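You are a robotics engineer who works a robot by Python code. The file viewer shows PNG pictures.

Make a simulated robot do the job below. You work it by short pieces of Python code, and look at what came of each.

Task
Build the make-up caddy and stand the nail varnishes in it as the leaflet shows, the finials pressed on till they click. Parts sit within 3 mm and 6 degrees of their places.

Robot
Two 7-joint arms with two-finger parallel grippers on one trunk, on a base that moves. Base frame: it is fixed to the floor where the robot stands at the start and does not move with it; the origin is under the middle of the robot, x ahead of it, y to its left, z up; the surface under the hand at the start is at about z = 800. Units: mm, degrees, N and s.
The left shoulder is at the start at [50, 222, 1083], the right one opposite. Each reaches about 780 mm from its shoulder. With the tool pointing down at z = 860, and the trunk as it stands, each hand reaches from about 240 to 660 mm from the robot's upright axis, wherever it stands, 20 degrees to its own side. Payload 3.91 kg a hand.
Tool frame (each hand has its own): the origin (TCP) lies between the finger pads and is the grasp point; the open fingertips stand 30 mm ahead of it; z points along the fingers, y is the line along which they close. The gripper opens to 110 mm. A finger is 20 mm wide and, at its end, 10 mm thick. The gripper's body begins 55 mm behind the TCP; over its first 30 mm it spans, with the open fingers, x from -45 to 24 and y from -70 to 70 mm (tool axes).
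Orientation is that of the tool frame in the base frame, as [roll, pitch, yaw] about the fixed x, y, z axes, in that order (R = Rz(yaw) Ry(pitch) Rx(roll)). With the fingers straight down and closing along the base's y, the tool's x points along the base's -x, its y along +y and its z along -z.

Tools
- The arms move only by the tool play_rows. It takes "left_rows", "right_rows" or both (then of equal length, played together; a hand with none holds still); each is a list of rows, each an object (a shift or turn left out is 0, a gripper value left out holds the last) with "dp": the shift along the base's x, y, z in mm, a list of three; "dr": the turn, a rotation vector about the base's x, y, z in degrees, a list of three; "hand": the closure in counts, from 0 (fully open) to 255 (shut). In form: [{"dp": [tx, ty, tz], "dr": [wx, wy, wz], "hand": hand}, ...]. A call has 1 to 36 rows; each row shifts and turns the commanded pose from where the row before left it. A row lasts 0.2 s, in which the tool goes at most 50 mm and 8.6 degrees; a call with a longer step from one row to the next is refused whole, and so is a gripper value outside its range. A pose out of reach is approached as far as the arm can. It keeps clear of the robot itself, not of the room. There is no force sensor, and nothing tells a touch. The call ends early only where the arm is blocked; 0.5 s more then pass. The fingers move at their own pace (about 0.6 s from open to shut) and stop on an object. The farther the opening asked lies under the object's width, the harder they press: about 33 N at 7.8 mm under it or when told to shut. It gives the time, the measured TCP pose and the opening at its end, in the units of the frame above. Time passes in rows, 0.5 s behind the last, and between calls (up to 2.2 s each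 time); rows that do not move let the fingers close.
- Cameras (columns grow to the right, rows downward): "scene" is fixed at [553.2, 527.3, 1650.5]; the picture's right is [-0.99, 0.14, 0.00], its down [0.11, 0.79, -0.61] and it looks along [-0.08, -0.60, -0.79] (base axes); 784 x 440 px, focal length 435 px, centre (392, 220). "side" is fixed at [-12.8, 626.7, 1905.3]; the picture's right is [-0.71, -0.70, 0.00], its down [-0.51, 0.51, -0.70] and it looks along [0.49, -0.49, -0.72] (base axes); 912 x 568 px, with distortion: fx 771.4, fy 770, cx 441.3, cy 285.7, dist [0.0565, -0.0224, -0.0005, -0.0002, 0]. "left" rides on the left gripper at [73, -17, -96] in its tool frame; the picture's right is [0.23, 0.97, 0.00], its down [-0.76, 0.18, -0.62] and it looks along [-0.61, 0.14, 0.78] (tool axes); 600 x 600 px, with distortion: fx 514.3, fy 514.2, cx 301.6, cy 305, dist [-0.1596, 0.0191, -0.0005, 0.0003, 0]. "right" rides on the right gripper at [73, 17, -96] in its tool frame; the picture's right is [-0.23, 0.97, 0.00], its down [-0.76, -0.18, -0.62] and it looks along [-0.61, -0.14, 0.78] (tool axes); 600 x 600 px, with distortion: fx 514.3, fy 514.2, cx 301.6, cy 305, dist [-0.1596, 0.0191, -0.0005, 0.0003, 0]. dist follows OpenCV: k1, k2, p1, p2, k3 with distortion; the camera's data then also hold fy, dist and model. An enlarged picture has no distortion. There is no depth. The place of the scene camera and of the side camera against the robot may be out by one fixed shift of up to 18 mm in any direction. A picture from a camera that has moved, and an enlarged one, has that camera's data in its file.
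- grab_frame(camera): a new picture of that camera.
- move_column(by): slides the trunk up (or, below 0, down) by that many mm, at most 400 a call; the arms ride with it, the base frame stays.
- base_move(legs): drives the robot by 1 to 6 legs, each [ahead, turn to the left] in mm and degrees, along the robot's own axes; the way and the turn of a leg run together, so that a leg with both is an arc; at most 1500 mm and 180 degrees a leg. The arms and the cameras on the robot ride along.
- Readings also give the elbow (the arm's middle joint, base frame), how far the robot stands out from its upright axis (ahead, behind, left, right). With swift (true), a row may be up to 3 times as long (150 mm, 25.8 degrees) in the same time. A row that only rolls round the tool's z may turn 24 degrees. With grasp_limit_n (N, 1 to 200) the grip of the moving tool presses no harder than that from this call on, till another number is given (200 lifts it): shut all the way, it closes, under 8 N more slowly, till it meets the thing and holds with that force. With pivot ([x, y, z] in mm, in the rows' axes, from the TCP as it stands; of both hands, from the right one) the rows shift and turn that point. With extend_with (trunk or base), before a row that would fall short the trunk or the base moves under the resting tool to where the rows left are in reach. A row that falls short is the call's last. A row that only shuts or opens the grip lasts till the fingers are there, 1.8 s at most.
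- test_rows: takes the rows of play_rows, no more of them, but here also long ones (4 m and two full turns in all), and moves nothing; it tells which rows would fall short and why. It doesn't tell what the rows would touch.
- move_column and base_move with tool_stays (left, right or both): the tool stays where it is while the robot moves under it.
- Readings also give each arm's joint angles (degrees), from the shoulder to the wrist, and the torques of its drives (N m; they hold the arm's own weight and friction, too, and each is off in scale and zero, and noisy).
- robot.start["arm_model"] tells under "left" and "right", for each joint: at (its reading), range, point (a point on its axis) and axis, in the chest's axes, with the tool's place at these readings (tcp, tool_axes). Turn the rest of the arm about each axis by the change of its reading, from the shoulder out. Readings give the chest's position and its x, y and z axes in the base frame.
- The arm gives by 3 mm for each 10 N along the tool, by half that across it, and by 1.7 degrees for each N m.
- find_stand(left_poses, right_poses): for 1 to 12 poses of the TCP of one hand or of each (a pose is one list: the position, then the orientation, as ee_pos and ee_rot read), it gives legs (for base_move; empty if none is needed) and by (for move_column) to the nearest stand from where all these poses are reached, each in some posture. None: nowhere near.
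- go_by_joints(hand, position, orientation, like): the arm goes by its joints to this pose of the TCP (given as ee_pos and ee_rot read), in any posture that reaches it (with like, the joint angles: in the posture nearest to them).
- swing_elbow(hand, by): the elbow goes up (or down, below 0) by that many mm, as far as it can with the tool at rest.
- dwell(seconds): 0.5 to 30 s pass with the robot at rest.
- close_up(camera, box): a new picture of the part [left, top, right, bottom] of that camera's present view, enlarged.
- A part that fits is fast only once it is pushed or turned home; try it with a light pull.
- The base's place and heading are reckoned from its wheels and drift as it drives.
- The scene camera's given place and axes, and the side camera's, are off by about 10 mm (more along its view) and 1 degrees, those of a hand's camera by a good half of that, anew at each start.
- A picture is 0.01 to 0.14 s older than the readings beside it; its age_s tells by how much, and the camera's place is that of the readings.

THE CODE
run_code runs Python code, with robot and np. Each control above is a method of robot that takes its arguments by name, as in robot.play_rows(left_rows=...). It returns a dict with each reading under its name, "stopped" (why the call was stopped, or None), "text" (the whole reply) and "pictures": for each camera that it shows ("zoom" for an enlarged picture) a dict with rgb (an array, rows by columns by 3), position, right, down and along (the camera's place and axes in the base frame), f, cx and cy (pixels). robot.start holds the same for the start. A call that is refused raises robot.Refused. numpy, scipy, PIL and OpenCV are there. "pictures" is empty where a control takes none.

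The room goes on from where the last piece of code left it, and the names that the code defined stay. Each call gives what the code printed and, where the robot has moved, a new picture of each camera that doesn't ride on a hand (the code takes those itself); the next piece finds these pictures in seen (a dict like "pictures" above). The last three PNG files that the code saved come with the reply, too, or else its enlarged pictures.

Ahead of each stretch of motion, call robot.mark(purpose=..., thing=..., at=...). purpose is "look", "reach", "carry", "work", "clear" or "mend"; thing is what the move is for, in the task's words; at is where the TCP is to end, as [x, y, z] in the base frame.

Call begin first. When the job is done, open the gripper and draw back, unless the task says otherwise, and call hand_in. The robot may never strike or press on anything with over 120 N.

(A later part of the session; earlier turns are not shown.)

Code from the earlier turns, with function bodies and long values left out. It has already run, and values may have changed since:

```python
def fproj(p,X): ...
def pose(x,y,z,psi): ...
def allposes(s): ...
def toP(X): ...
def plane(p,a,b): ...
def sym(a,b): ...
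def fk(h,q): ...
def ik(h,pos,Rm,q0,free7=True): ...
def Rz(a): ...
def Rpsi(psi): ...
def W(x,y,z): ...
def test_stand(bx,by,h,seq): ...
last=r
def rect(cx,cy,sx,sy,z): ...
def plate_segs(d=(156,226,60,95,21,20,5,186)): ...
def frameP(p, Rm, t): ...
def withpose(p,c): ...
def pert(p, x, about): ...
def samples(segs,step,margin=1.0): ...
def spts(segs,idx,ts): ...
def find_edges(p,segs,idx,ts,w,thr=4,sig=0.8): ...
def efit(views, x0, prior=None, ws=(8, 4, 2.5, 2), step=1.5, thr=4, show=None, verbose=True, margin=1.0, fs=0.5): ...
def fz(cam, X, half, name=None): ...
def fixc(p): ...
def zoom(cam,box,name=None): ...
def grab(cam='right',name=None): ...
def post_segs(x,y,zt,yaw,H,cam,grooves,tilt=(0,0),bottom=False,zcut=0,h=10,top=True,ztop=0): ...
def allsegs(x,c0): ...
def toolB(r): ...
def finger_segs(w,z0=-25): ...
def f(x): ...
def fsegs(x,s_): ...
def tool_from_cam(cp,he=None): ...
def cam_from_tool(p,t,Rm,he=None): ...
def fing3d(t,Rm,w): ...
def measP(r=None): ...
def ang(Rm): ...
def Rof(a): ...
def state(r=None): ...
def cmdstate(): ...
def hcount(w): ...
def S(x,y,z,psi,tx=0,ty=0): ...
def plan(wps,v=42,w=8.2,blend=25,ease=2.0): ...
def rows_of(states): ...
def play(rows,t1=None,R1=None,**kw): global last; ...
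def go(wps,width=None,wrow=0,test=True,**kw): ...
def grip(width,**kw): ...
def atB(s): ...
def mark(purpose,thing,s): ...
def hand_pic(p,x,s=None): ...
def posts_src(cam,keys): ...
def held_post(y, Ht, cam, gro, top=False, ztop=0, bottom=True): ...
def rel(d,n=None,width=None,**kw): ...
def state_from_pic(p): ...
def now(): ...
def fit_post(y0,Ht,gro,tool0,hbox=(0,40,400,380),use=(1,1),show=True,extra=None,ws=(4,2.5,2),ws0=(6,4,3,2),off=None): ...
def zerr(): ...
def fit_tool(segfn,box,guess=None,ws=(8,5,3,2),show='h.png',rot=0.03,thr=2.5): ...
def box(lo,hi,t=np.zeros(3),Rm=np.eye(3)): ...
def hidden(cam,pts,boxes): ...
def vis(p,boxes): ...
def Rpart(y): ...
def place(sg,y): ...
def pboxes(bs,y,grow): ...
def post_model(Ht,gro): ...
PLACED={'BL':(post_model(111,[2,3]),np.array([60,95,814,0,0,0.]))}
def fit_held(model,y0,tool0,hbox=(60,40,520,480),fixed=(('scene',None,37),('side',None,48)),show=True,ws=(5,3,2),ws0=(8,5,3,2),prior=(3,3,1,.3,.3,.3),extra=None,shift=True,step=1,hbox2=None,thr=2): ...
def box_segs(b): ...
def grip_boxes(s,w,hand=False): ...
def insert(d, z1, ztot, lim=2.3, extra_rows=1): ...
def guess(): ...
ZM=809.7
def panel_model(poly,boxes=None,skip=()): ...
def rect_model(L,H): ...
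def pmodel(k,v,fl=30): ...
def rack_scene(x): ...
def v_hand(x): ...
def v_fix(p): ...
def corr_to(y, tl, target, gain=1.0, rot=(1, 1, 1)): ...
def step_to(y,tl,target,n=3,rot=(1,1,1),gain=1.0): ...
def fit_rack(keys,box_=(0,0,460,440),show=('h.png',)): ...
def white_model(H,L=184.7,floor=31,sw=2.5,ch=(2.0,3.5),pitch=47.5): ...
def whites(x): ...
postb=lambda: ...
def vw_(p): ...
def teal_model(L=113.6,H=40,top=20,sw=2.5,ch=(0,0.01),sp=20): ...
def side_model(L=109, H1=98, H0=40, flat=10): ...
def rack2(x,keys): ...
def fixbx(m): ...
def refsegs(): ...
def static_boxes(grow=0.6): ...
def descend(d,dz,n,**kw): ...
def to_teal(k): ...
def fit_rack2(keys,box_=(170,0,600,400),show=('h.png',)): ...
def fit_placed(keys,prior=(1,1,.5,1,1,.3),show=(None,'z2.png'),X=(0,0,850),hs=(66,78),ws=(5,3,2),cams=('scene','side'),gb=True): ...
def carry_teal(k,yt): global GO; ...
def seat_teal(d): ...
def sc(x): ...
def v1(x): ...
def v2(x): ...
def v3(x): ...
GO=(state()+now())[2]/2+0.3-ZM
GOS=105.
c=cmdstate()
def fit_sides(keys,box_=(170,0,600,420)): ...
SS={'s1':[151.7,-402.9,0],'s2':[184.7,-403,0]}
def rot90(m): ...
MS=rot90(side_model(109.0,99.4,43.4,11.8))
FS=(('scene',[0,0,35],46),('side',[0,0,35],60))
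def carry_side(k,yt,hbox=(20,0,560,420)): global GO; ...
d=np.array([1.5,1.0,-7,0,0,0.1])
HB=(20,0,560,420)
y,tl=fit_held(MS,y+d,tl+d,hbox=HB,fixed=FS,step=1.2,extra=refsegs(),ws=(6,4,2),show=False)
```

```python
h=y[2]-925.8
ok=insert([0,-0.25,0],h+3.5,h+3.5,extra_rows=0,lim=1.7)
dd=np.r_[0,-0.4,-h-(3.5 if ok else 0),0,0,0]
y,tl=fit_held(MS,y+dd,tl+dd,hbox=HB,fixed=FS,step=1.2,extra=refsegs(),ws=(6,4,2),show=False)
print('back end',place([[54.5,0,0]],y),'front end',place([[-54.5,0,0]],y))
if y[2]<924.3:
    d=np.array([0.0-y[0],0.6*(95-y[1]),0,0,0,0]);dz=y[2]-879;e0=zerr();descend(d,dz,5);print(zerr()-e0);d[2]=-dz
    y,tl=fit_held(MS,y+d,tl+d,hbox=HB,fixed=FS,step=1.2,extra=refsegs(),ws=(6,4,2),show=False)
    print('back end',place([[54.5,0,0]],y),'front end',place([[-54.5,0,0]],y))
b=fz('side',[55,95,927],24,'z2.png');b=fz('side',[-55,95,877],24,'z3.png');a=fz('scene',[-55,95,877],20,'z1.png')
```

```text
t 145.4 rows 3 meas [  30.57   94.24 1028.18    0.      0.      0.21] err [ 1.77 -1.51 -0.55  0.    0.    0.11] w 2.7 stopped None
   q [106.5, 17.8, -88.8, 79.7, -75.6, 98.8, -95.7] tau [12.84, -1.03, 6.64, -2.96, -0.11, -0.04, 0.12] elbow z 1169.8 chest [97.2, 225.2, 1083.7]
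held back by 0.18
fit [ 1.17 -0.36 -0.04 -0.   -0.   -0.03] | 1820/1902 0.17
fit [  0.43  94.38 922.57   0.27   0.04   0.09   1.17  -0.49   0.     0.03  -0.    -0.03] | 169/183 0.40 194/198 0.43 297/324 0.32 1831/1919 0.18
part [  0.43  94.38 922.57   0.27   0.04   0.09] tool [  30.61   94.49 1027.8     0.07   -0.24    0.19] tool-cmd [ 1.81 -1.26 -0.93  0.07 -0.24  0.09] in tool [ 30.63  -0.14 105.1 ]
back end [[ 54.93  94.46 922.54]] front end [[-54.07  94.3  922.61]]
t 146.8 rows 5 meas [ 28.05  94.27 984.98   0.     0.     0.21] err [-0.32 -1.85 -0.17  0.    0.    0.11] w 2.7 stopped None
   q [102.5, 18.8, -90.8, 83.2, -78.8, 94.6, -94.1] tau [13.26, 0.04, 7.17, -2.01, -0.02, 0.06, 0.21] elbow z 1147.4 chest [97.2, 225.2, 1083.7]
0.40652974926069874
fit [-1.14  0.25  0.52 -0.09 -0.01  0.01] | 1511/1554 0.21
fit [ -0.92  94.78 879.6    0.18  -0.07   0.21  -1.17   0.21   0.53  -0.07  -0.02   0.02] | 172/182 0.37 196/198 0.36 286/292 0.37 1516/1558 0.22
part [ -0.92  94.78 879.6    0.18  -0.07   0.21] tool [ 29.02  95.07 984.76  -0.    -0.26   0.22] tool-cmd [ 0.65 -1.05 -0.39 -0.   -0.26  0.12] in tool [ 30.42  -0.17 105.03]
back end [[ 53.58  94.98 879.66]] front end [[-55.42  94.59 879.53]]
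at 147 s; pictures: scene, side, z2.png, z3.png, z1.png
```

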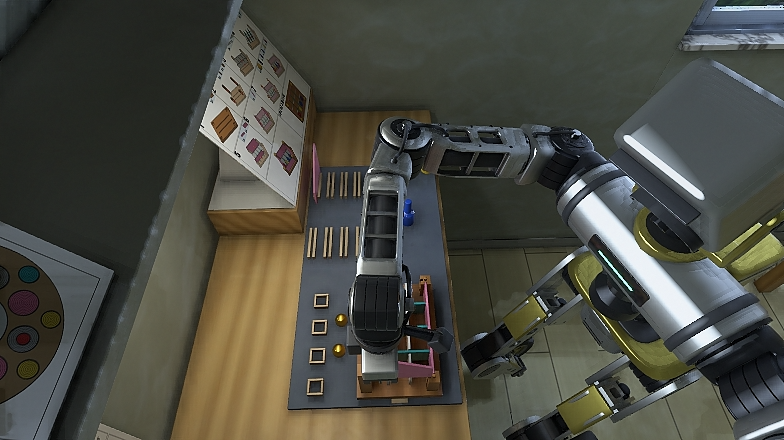

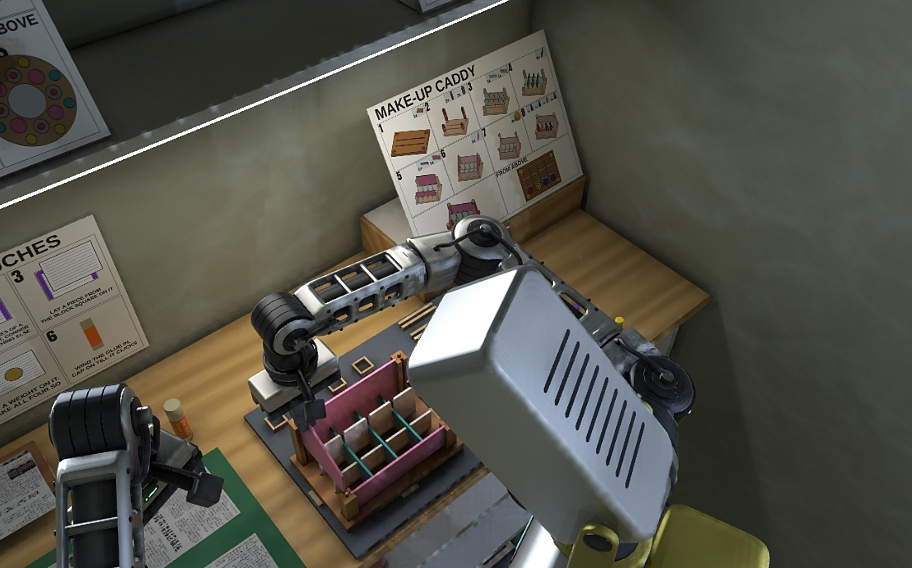

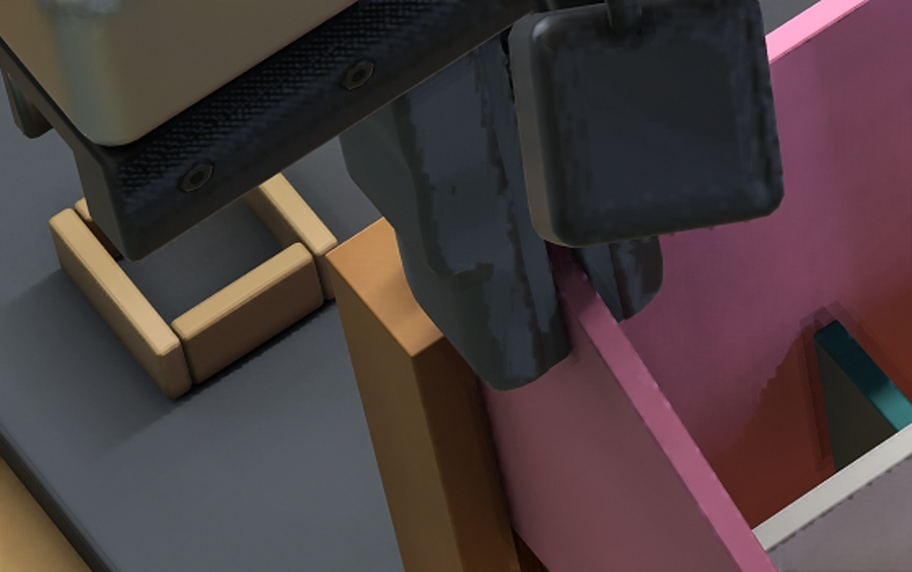

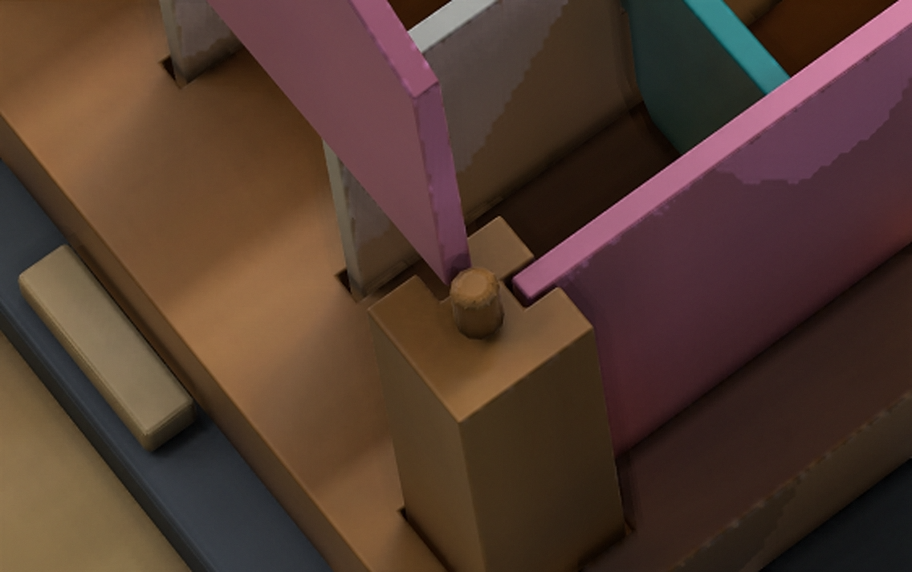

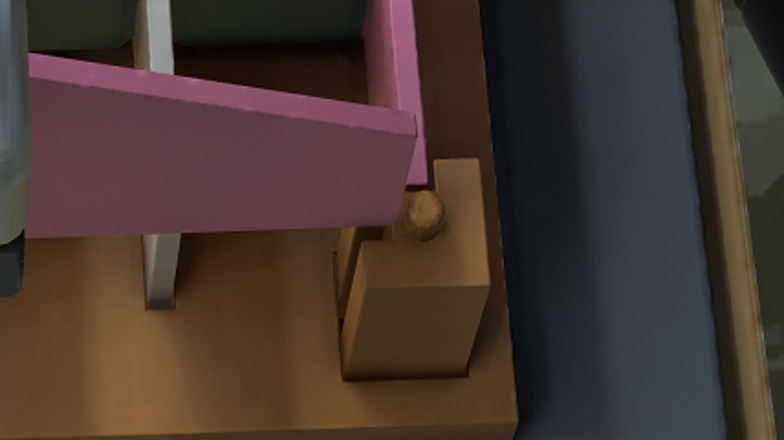

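```python
h=y[2]-875.7
ok=insert([0.9,0.25,0],h+3.5,y[2]-825+1.3,extra_rows=0,lim=1.7)
dd=np.r_[1,0.3,-(y[2]-825.3) if ok else -h,0,0,0]
y,tl=fit_held(MS,y+dd,tl+dd,hbox=HB,fixed=FS,step=1.2,extra=refsegs(),ws=(6,4,2),show=True)
```

```text
t 148.0 rows 4 meas [ 31.29  95.02 976.18   0.     0.     0.21] err [ 2.02 -1.35 -1.58  0.    0.    0.11] w 2.7 stopped None
   q [101.7, 18.8, -91.2, 83.0, -79.5, 93.8, -94.5] tau [13.21, -0.49, 6.97, -2.5, -0.11, -0.09, 0.2] elbow z 1143.0 chest [97.2, 225.2, 1083.7]
held back by -1.05
t 149.7 rows 7 meas [ 31.95  94.49 930.28   0.1   -0.1    0.21] err [ 2.68 -1.88  1.02  0.1  -0.1   0.11] w 2.7 stopped None
   q [97.3, 19.4, -93.5, 84.9, -83.2, 89.5, -93.5] tau [10.09, -1.28, 5.6, -1.31, 0.27, -0.14, 0.18] elbow z 1120.0 chest [96.7, 225.1, 1083.9]
held back by 1.36
fit [ 0.63  0.19  1.06  0.   -0.12 -0.04] | 1059/1141 0.27
fit [  0.63 108.45 826.31  10.54   0.38   6.34   0.6    0.04   1.17   0.12  -0.13  -0.01] | 140/161 0.17 112/113 0.14 145/164 0.25 1006/1057 0.29
part [  0.63 108.45 826.31  10.54   0.38   6.34] tool [ 30.62  95.42 931.63   0.12  -0.39   0.2 ] tool-cmd [ 1.35 -0.95  2.38  0.12 -0.39  0.1 ] in tool [ 30.65  12.94 105.14]
at 150 s; pictures: scene, side, h.png, z1.png, z2.png
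```

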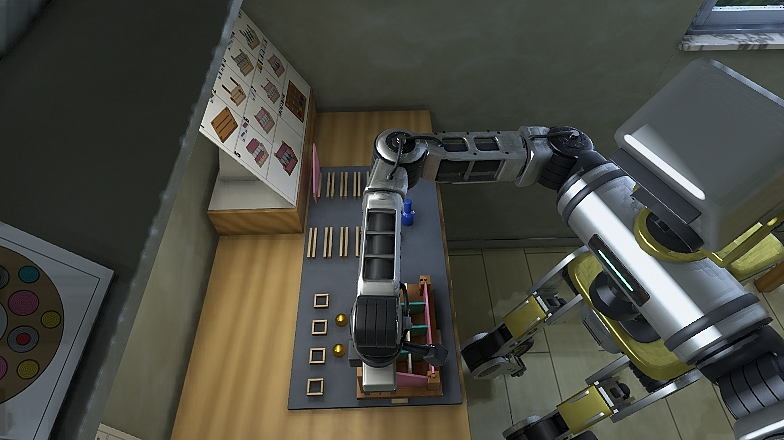

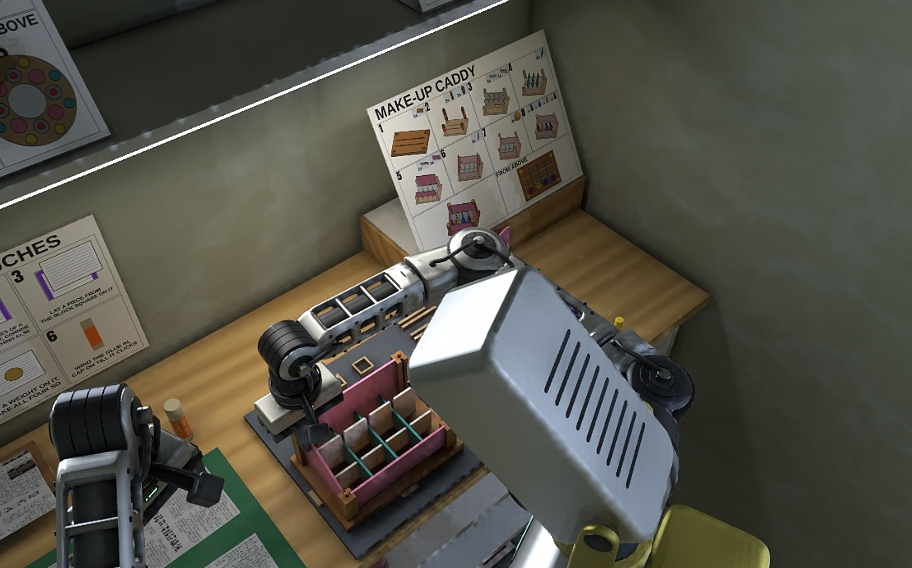

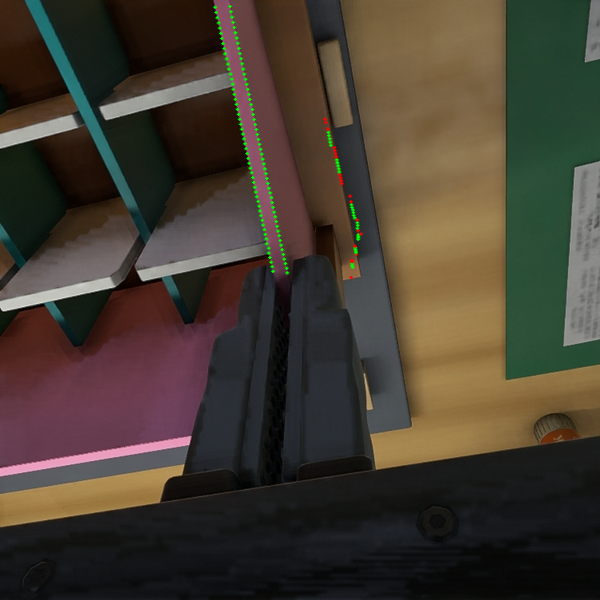

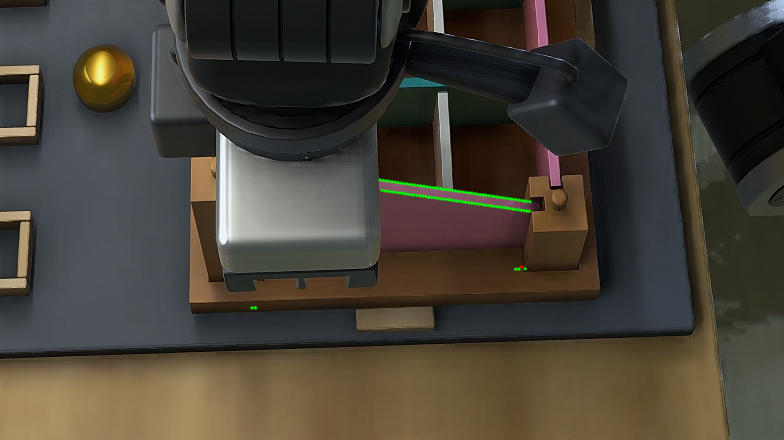

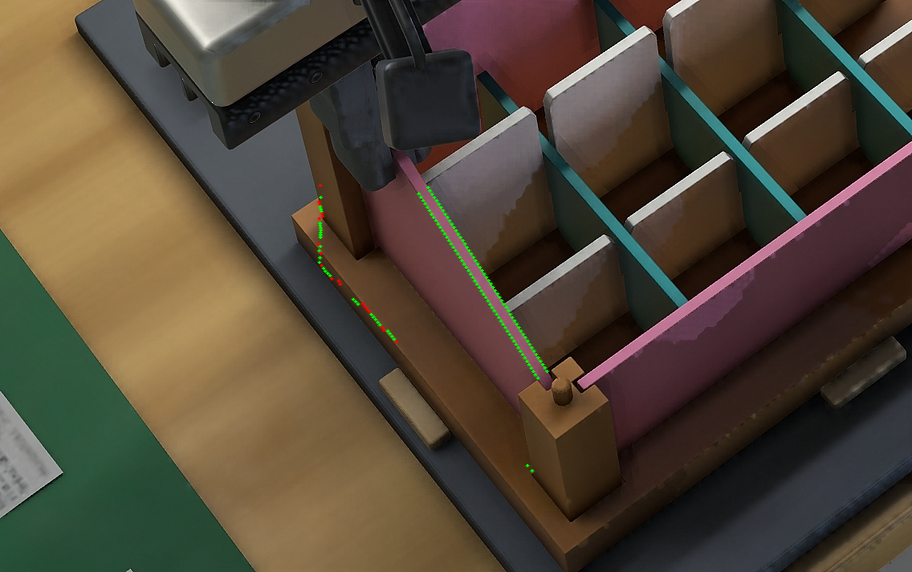

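```python
PLACED['sl']=(MS,np.array([0.2,95,825.5,0,0,0.]))
mark('clear','side wall',[30,95,985]);grip(16)
c=cmdstate();mark('reach','side wall',[184.5,-433,ZM+GOS])
go([S(c[0],c[1],992,0),S(120,-280,992,-65),S(180.5,-432.5,990,-90),S(180.5,-432.5,955,-90)],blend=25)
SS['s2']=[184.5,-403.5,0]
tl=fit_sides(['s2'])
fit_placed(['wt','ws','t3','pb','pf','sl','BL','BR','FL','FR'],prior=(.5,.5,.5,.3,.3,.2),show=(None,'z2.png'),X=(0,0,860),hs=(72,88))
```

```text
t 150.4 rows 1 meas [ 29.7   94.85 929.08  -0.     0.1    0.11] err [ 0.43 -1.52 -0.18 -0.    0.1   0.01] w 15.8 stopped None
   q [97.0, 19.5, -93.7, 85.3, -83.3, 89.2, -93.3] tau [13.58, -0.92, 7.37, -2.0, -0.09, -0.05, 0.21] elbow z 1118.9 chest [97.1, 225.2, 1083.6]
t 154.3 rows 17 meas [ 182.04 -434.84  954.58   -0.      0.    -89.79] err [ 1.54 -2.34 -0.42 -0.    0.    0.21] w 15.8 stopped None
   q [104.6, 73.3, -98.2, 58.2, -89.5, 97.1, -84.3] tau [8.87, -3.67, 6.34, -1.32, -0.16, -0.09, 0.17] elbow z 1106.6 chest [97.3, 224.9, 1083.6]
fit [ 1.29  5.68  5.4  -0.   -0.    0.23 -0.08  0.26  0.06  0.   -0.    0.    0.39 -0.04 -0.18 -1.77] | 143/152 0.09 268/275 0.25
tool [ 184.35 -427.72  959.8    -0.     -0.    -89.77] [ 3.85  4.78  4.8  -0.   -0.    0.23] [array([ 184.42, -403.24,    0.06])]
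2592/2701 0.12 2200/2287 0.14
wt [ 19.86  -0.55 814.83   0.03  -0.28  -0.02]
ws [-21.41  -0.33 814.76   0.12   1.19   0.03]
t3 [ -0.38 -48.01 825.24   0.12  -0.1   -0.05]
pb [ 60.25  -0.1  825.6   -0.01   0.06  -0.21]
pf [-59.54  -0.57 825.55   0.02   0.07   0.06]
sl [  0.44  95.18 824.83   0.16   0.05   0.02]
BL [ 60.1   95.3  814.81  -0.04   0.09   0.01]
BR [ 59.6  -95.28 814.79   0.01   0.1   -0.6 ]
FL [-60.08  95.25 814.82  -0.02   0.25   0.27]
FR [-60.14 -94.93 814.32   0.42   0.23  -0.12]
at 154 s; pictures: scene, side, h.png, z1.png, z2.png
```

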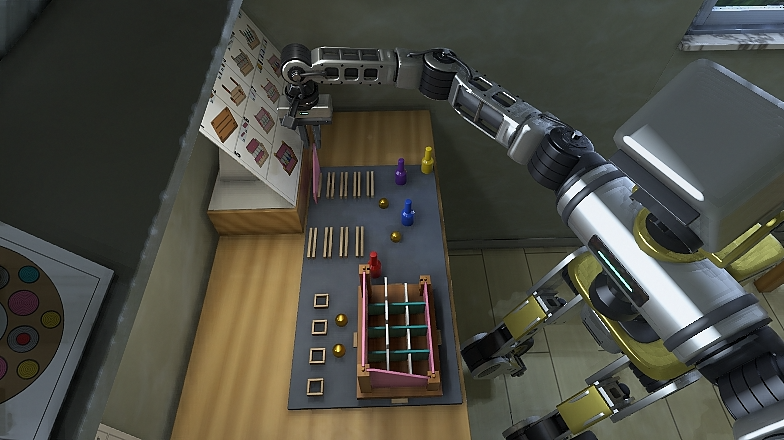

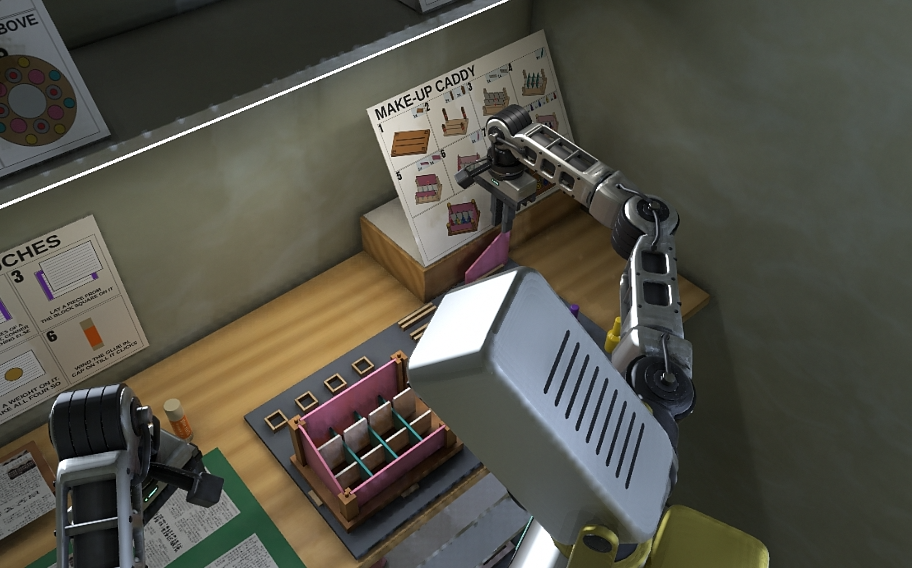

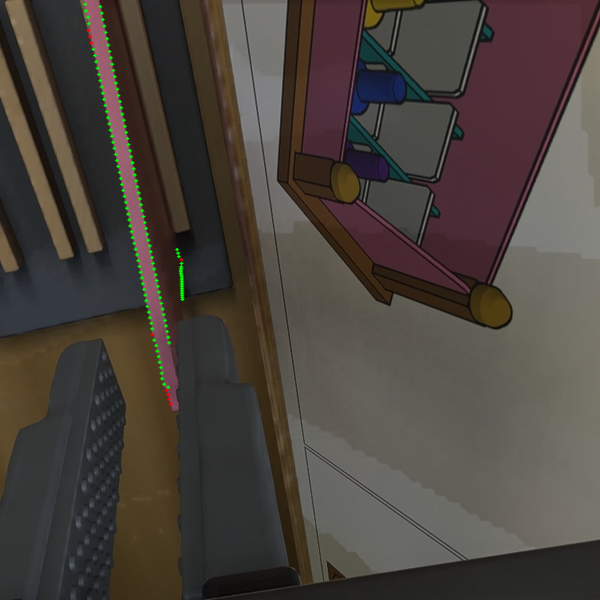

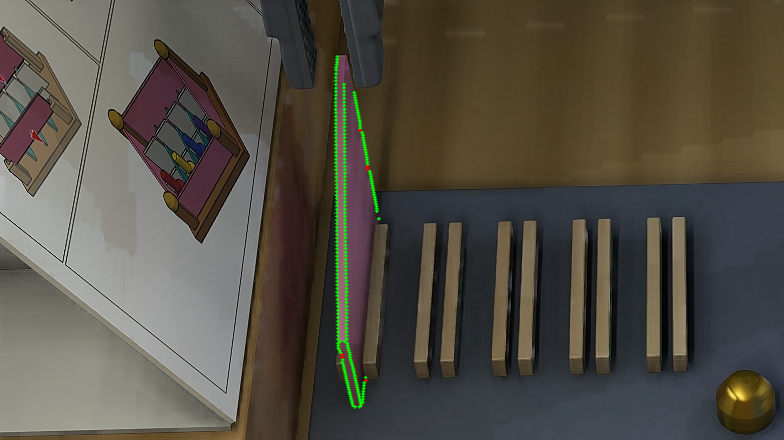

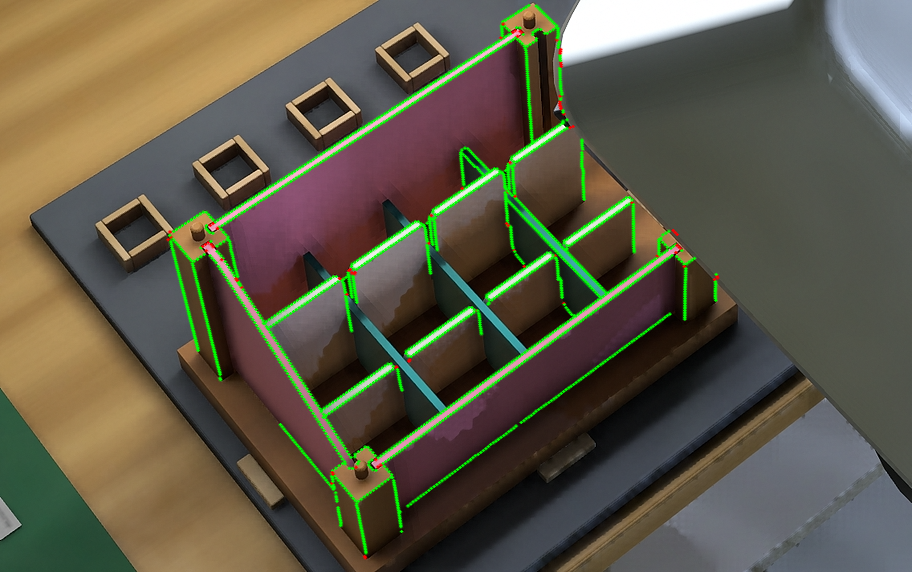

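```python
tl=np.array([183.9,-433.1,954.7,0,0,-89.9])
PLACED['ws']=(PLACED['ws'][0],np.array([-20.34,-0.44,814.8,0,-0.1,0]))
REFK=['BR','FR','t3','t2','wt','ws','pb','pf']
def carry_side(k,yt,xc,hbox=(20,0,560,420)):
    global GO
    rel(np.r_[[SS[k][0],-433.4,ZM+GOS]-tl[:3]],v=25);grip(0)
    GO=(state()+now())[2]/2+0.3-ZM;print(GO);c=cmdstate();mark('carry','side wall',[30,yt,825+GO])
    go([S(c[0],c[1],1000,-90),S(110,-320,1056,-60),S(xc,yt,1056,0),S(xc,yt,935+GO,0)],blend=30)
    g=guess()
    return fit_held(MS,[g[0]-30,g[1]-.4,g[2]-GO,0,0,0],g,hbox=hbox,fixed=FS,step=1.2,extra=refsegs(),ws=(8,5,3,2))
y,tl=carry_side('s2',-95,27.5)
print('back end',place([[54.5,0,0]],y),'front end',place([[-54.5,0,0]],y))
```

```text
t 155.3 rows 3 meas [ 182.64 -434.78  914.58    0.     -0.1   -89.79] err [ 1.54 -1.98 -0.42  0.   -0.1   0.21] w 15.8 stopped None
   q [99.2, 74.1, -98.9, 59.2, -87.8, 91.2, -84.0] tau [8.78, -3.61, 6.25, -1.49, -0.06, -0.04, 0.15] elbow z 1094.5 chest [97.3, 224.8, 1083.6]
t 155.9 rows 1 meas [ 182.84 -434.76  914.58    0.     -0.1   -89.79] err [ 1.74 -1.96 -0.42  0.   -0.1   0.21] w 3.1 stopped None
   q [99.2, 74.1, -98.9, 59.2, -87.8, 91.1, -84.0] tau [8.3, -2.97, 6.28, -1.74, -0.02, 0.0, 0.21] elbow z 1094.5 chest [97.3, 224.8, 1083.6]
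105.47087892013383
t 159.4 rows 15 meas [  30.41  -96.86 1040.28    0.      0.      0.11] err [ 2.91 -1.86 -0.19  0.    0.    0.11] w 3.1 stopped None
   q [110.2, 52.7, -87.2, 106.6, -72.5, 104.2, -102.3] tau [10.23, -2.56, 7.0, -2.84, -0.04, 0.03, 0.25] elbow z 1153.3 chest [97.2, 224.8, 1083.5]
fit [-1.16 -0.21 -0.51 -0.18 -0.08  0.01] | 1295/1434 0.28
fit [ -0.08 -95.81 934.55   0.1    0.22  -0.1   -1.23  -0.38  -0.5   -0.13  -0.1    0.01] | 168/186 0.27 299/299 0.18 89/104 0.48 1298/1433 0.29
part [ -0.08 -95.81 934.55   0.1    0.22  -0.1 ] tool [  29.64  -95.36 1040.19   -0.13   -0.1     0.01] tool-cmd [ 2.14 -0.36 -0.28 -0.13 -0.1   0.01] in tool [ 29.9   -0.22 105.59]
back end [[ 54.42 -95.91 934.34]] front end [[-54.58 -95.71 934.76]]
at 159 s; pictures: scene, side, h.png, z1.png, z2.png
```

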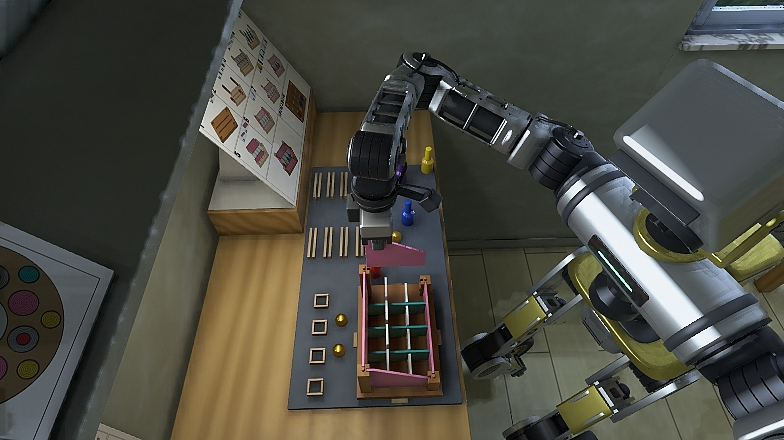

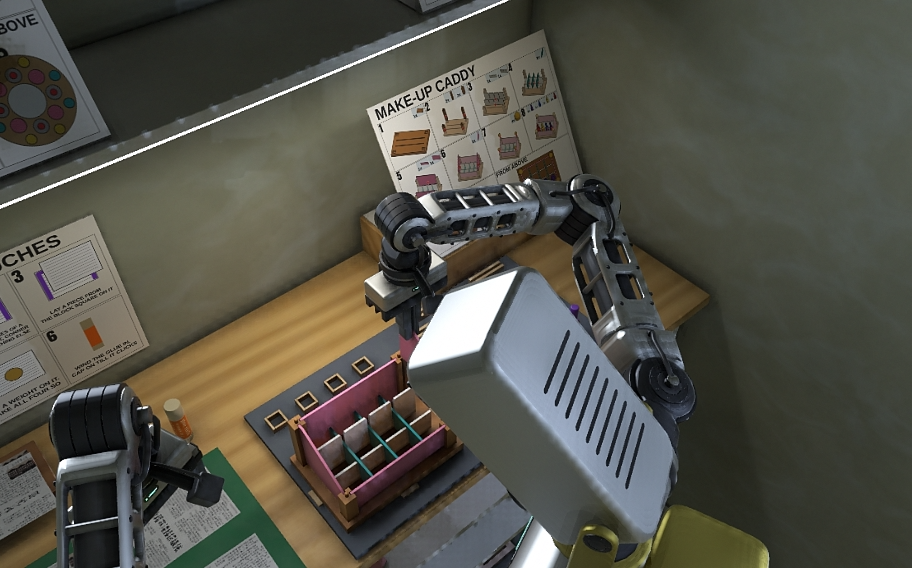

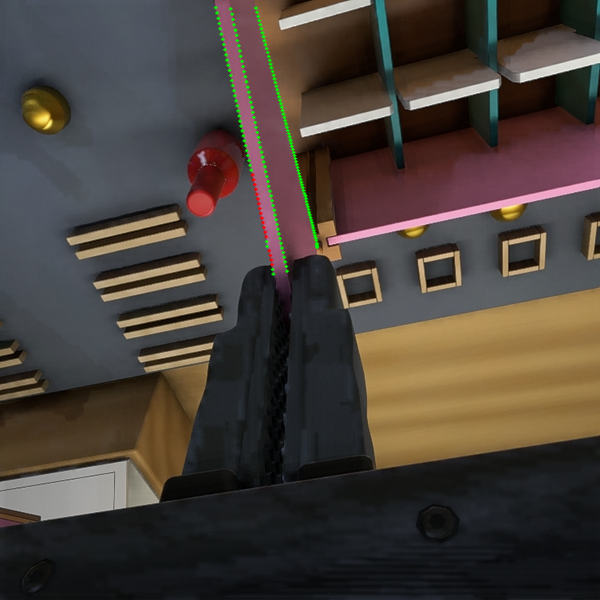

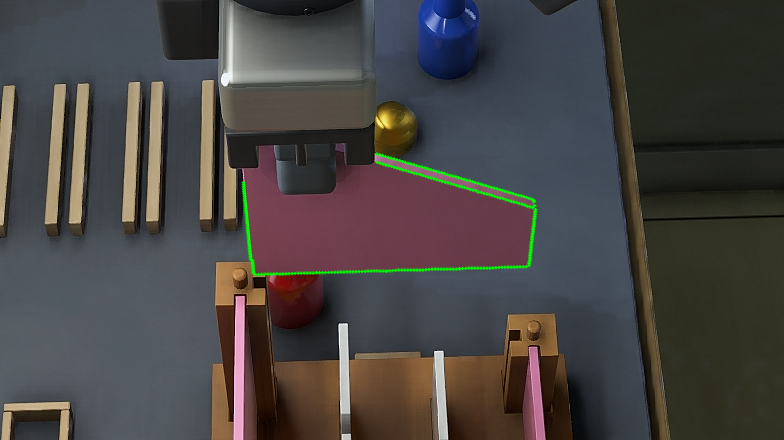

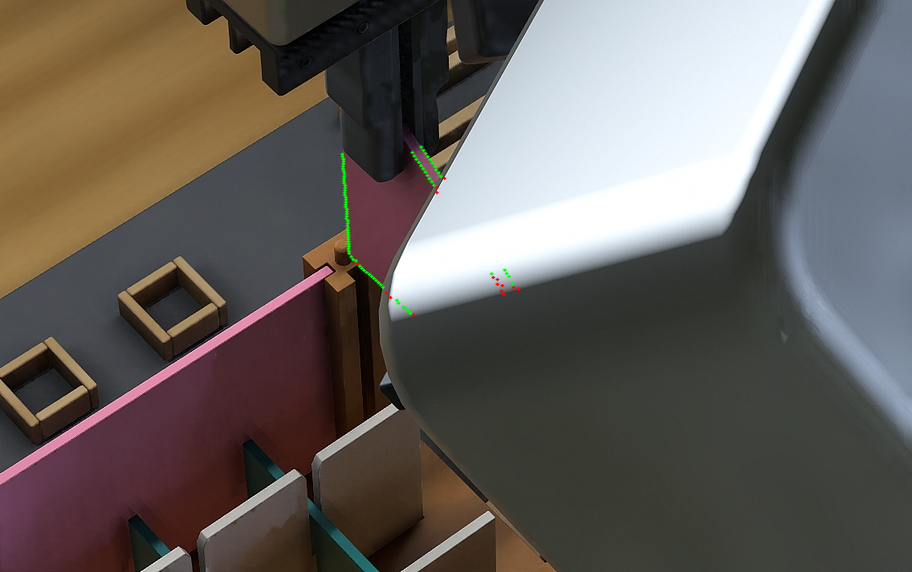

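```python
mark('work','side wall',[30,-95,931])
d=np.array([-0.4,0.4,-6.8,0,0,0]);descend([-0.4,0.4,0],6.8,3)
y,tl=fit_held(MS,y+d,tl+d,hbox=HB,fixed=FS,step=1.2,extra=refsegs(),ws=(6,4,2),show=False)
be=place([[54.5,0,0]],y)[0];print('back end',be,'front end',place([[-54.5,0,0]],y))
ey=-95.22-be[1];ex=min(0,54.3-be[0]);print(ex,ey)
if abs(ey)<0.45 and ex>-0.3:
    h=be[2]-925.8
    ok=insert([0,0,0],h+3.5,h+3.5,extra_rows=0,lim=1.7)
    dd=np.r_[0,0,-h-(3.5 if ok else 0),0,0,0]
    y,tl=fit_held(MS,y+dd,tl+dd,hbox=HB,fixed=FS,step=1.2,extra=refsegs(),ws=(6,4,2),show=False)
    print('back end',place([[54.5,0,0]],y),'front end',place([[-54.5,0,0]],y))
b=fz('side',[55,-95,927],24,'z2.png');a=fz('scene',[55,-95,927],20,'z1.png')
```

```text
t 160.2 rows 3 meas [  31.1   -96.79 1033.38    0.      0.      0.01] err [ 4.   -2.19 -0.29  0.    0.    0.01] w 3.1 stopped None
   q [110.4, 53.1, -89.1, 107.4, -72.8, 102.6, -102.3] tau [9.55, -2.12, 6.68, -2.7, -0.1, -0.08, 0.18] elbow z 1153.8 chest [96.2, 226.0, 1084.8]
fit [ 0.23  0.17  0.   -0.09  0.01 -0.05] | 1320/1432 0.29
fit [ -0.29 -95.4  928.08   0.04   0.23  -0.13   0.19   0.05   0.01  -0.05   0.    -0.06] | 166/186 0.25 290/298 0.17 85/93 0.36 1313/1436 0.30
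part [ -0.29 -95.4  928.08   0.04   0.23  -0.13] tool [  29.43  -94.91 1033.4    -0.17   -0.1    -0.04] tool-cmd [ 2.33 -0.31 -0.27 -0.17 -0.1  -0.04] in tool [ 29.9   -0.19 105.27]
back end [ 54.21 -95.53 927.87] front end [[-54.79 -95.28 928.3 ]]
0 0.30572501573089994
t 161.1 rows 3 meas [  29.96  -94.6  1027.88    0.      0.      0.01] err [ 2.86  0.   -0.22  0.    0.    0.01] w 3.1 stopped None
   q [109.8, 53.3, -89.3, 107.9, -73.4, 102.0, -102.2] tau [9.83, -2.45, 7.04, -2.51, -0.12, -0.08, 0.22] elbow z 1149.5 chest [96.1, 226.0, 1084.8]
held back by 0.23
fit [ 0.2   0.06  0.1  -0.06 -0.   -0.04] | 1307/1409 0.28
fit [ -0.15 -95.5  922.43   0.03   0.18  -0.17   0.15  -0.08   0.11  -0.01  -0.02  -0.04] | 164/181 0.26 282/291 0.20 77/83 0.40 1304/1410 0.30
part [ -0.15 -95.5  922.43   0.03   0.18  -0.17] tool [  29.58  -94.99 1027.95   -0.19   -0.12   -0.08] tool-cmd [ 2.48 -0.39 -0.16 -0.19 -0.12 -0.08] in tool [ 29.95  -0.21 105.45]
back end [[ 54.35 -95.66 922.26]] front end [[-54.65 -95.33 922.6 ]]
at 161 s; pictures: scene, side, z2.png, z1.png
```

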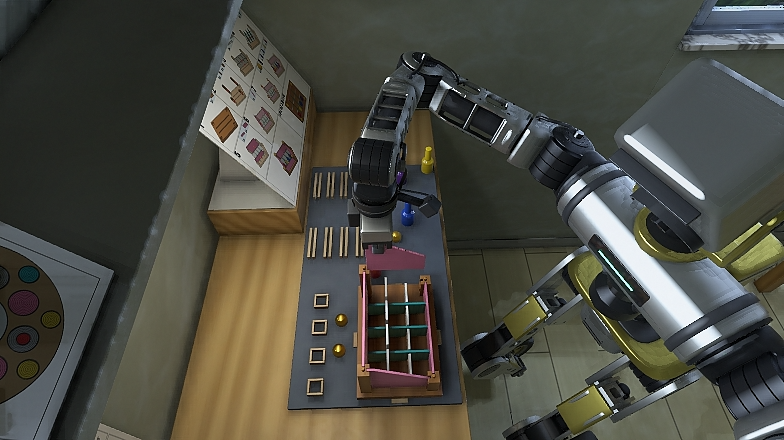

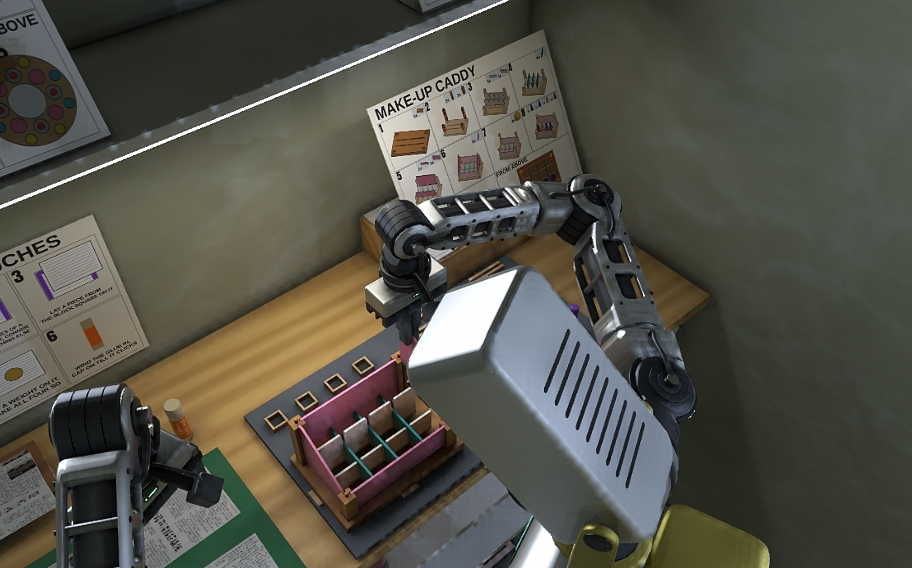

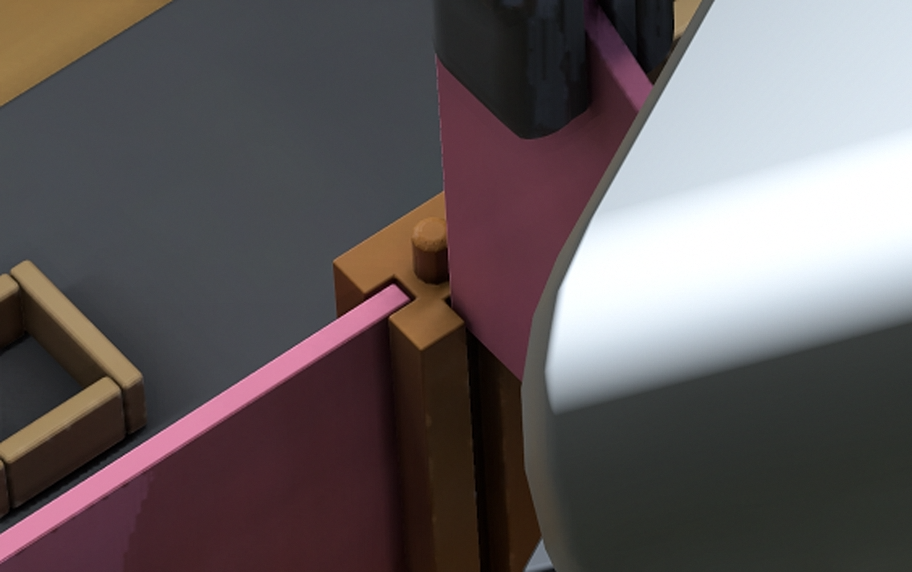

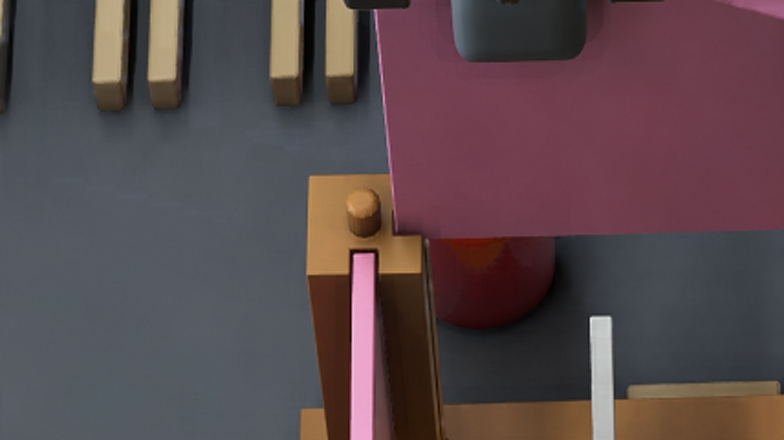

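```python
ok=insert([0.1,0,0],y[2]-891,y[2]-891,extra_rows=0,lim=2.3) if False else None
e0=zerr();dz=y[2]-891;descend([0.1,0,0],dz,4);e=zerr()-e0;print(e);d=np.array([0.1,0,-dz,0,0,0])
if e<2.3: rel([0,0,-12.5],n=2);d[2]-=12.5
y,tl=fit_held(MS,y+d,tl+d,hbox=HB,fixed=FS,step=1.2,extra=refsegs(),ws=(6,4,2),show=False)
print('back end',place([[54.5,0,0]],y),'front end',place([[-54.5,0,0]],y))
a=fz('scene',[-55,-95,877],20,'z1.png')
```

```text
t 162.4 rows 4 meas [ 29.69 -95.83 994.68   0.     0.     0.01] err [ 2.49 -1.23 -1.99  0.    0.    0.01] w 3.1 stopped None
   q [106.1, 54.6, -90.6, 110.6, -76.8, 98.4, -101.7] tau [9.34, -2.81, 6.78, -2.85, -0.1, -0.05, 0.18] elbow z 1134.9 chest [96.1, 226.0, 1084.8]
-1.9023842814619911
t 163.1 rows 2 meas [ 29.67 -95.63 981.88   0.     0.     0.01] err [ 2.47 -1.03 -2.29  0.    0.    0.01] w 3.1 stopped None
   q [104.7, 54.9, -91.2, 111.3, -78.1, 97.0, -101.6] tau [9.47, -2.08, 6.65, -2.34, -0.12, -0.07, 0.16] elbow z 1132.0 chest [96.1, 226.0, 1084.8]
fit [-0.7   0.21 -1.27 -0.   -0.04  0.02] | 1229/1316 0.34
fit [ -0.62 -95.45 876.61   0.05  -0.04  -0.04  -0.76   0.05  -1.29   0.06  -0.07   0.03] | 158/173 0.19 244/245 0.16 57/89 0.69 1223/1316 0.33
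part [ -0.62 -95.45 876.61   0.05  -0.04  -0.04] tool [ 28.92 -94.93 982.72  -0.13  -0.19  -0.05] tool-cmd [ 1.72 -0.33 -1.45 -0.13 -0.19 -0.05] in tool [ 29.89  -0.31 106.02]
back end [[ 53.88 -95.49 876.65]] front end [[-55.12 -95.42 876.57]]
at 163 s; pictures: scene, side, z1.png
```

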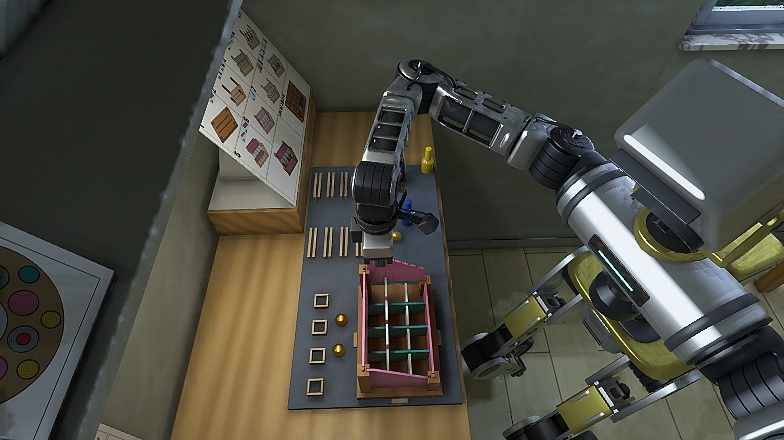

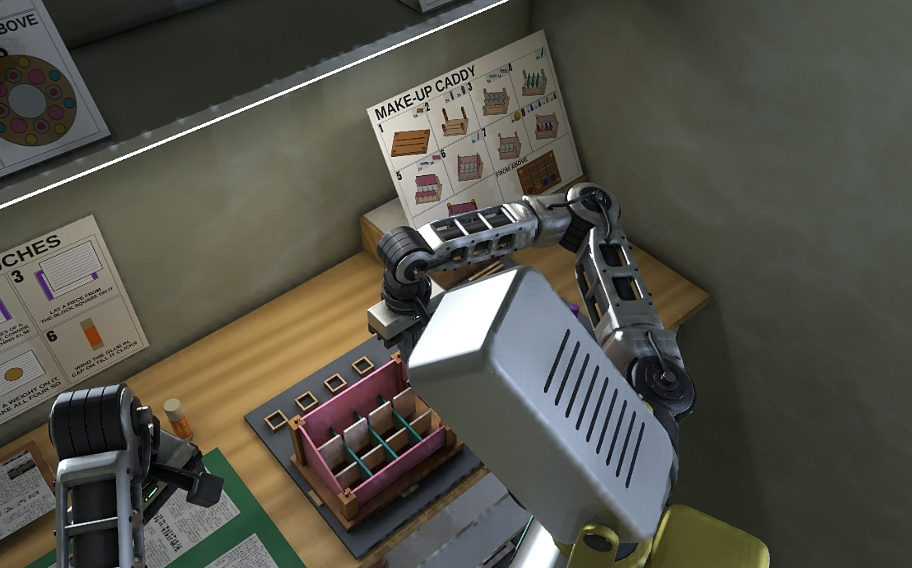

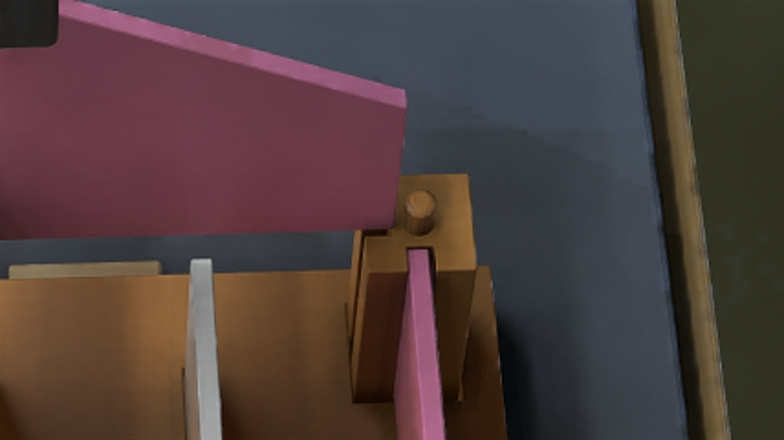

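```python
h=y[2]-875.5
ok=insert([0.7,0,0],h+3.5,h+3.5,extra_rows=0,lim=1.8)
if ok: ok=insert([0,0,0],6,y[2]-825-h-3.5+1.3,extra_rows=-1,lim=2.2)
a=fz('scene',[0,-95,880],40,'z1.png');H=zoom('right',HB,'h.png')
```

```text
t 164.0 rows 3 meas [ 28.51 -96.06 978.08   0.     0.     0.01] err [ 0.61 -1.46 -1.48  0.    0.    0.01] w 3.1 stopped None
   q [104.2, 55.0, -91.3, 111.3, -78.6, 96.6, -101.7] tau [9.93, -1.67, 6.89, -2.04, -0.12, -0.12, 0.21] elbow z 1131.6 chest [96.1, 226.0, 1084.8]
held back by 0.94
t 164.7 rows 2 meas [ 30.01 -96.   971.78   0.     0.     0.01] err [ 2.11 -1.4  -1.78  0.    0.    0.01] w 3.1 stopped None
   q [103.5, 55.1, -91.6, 111.7, -79.3, 96.0, -101.7] tau [10.02, -1.77, 7.04, -2.47, -0.1, -0.07, 0.17] elbow z 1126.5 chest [96.1, 226.0, 1084.8]
held back by -0.06
t 166.4 rows 6 meas [ 31.62 -95.02 930.88   0.     0.     0.01] err [ 3.72 -0.42 -0.38  0.    0.    0.01] w 3.1 stopped None
   q [98.7, 55.8, -93.7, 113.2, -84.2, 91.3, -101.3] tau [10.18, -1.68, 7.3, -2.18, -0.13, -0.09, 0.19] elbow z 1112.1 chest [96.1, 226.0, 1084.8]
held back by 0.55
at 166 s; pictures: scene, side, z1.png, h.png
```

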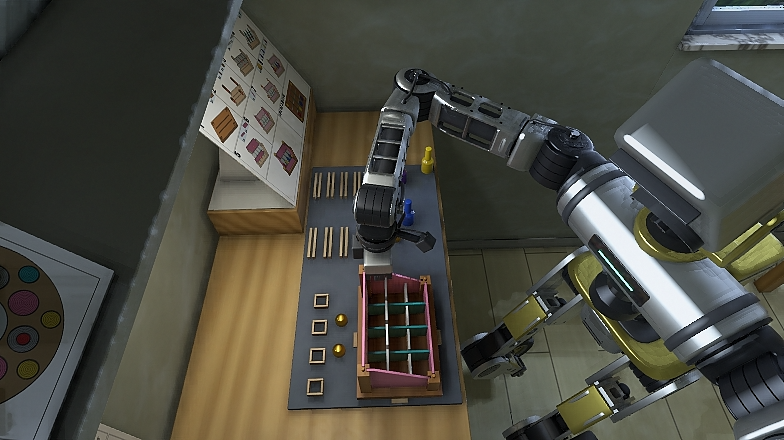

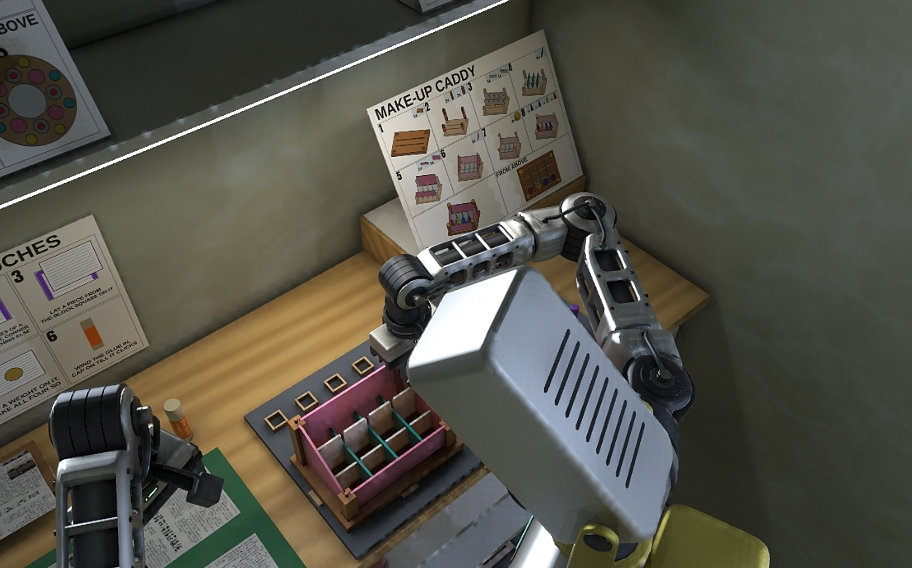

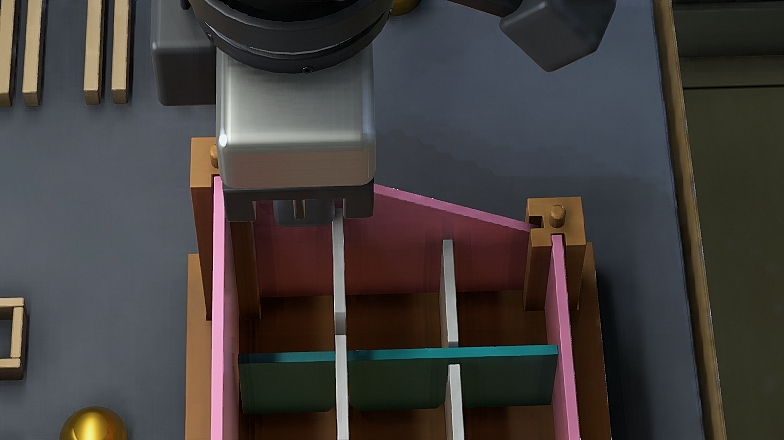

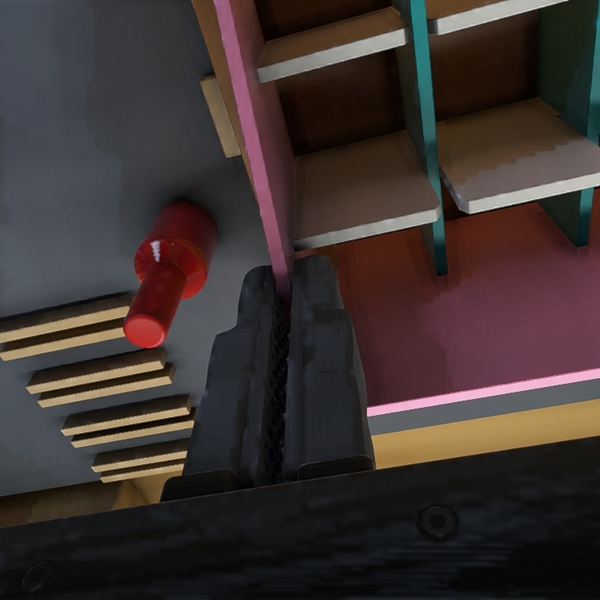

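```python
PLACED['sr']=(MS,np.array([0.2,-95.3,825.2,0,0,0.]))
fa_=fz('scene',[105,10,820],36,'z1.png');fb_=fz('side',[110,25,820],24,'z2.png');fc_=fz('scene',[5,-290,820],36,'z3.png')
```

```text
at 166 s; pictures: z1.png, z2.png, z3.png
```

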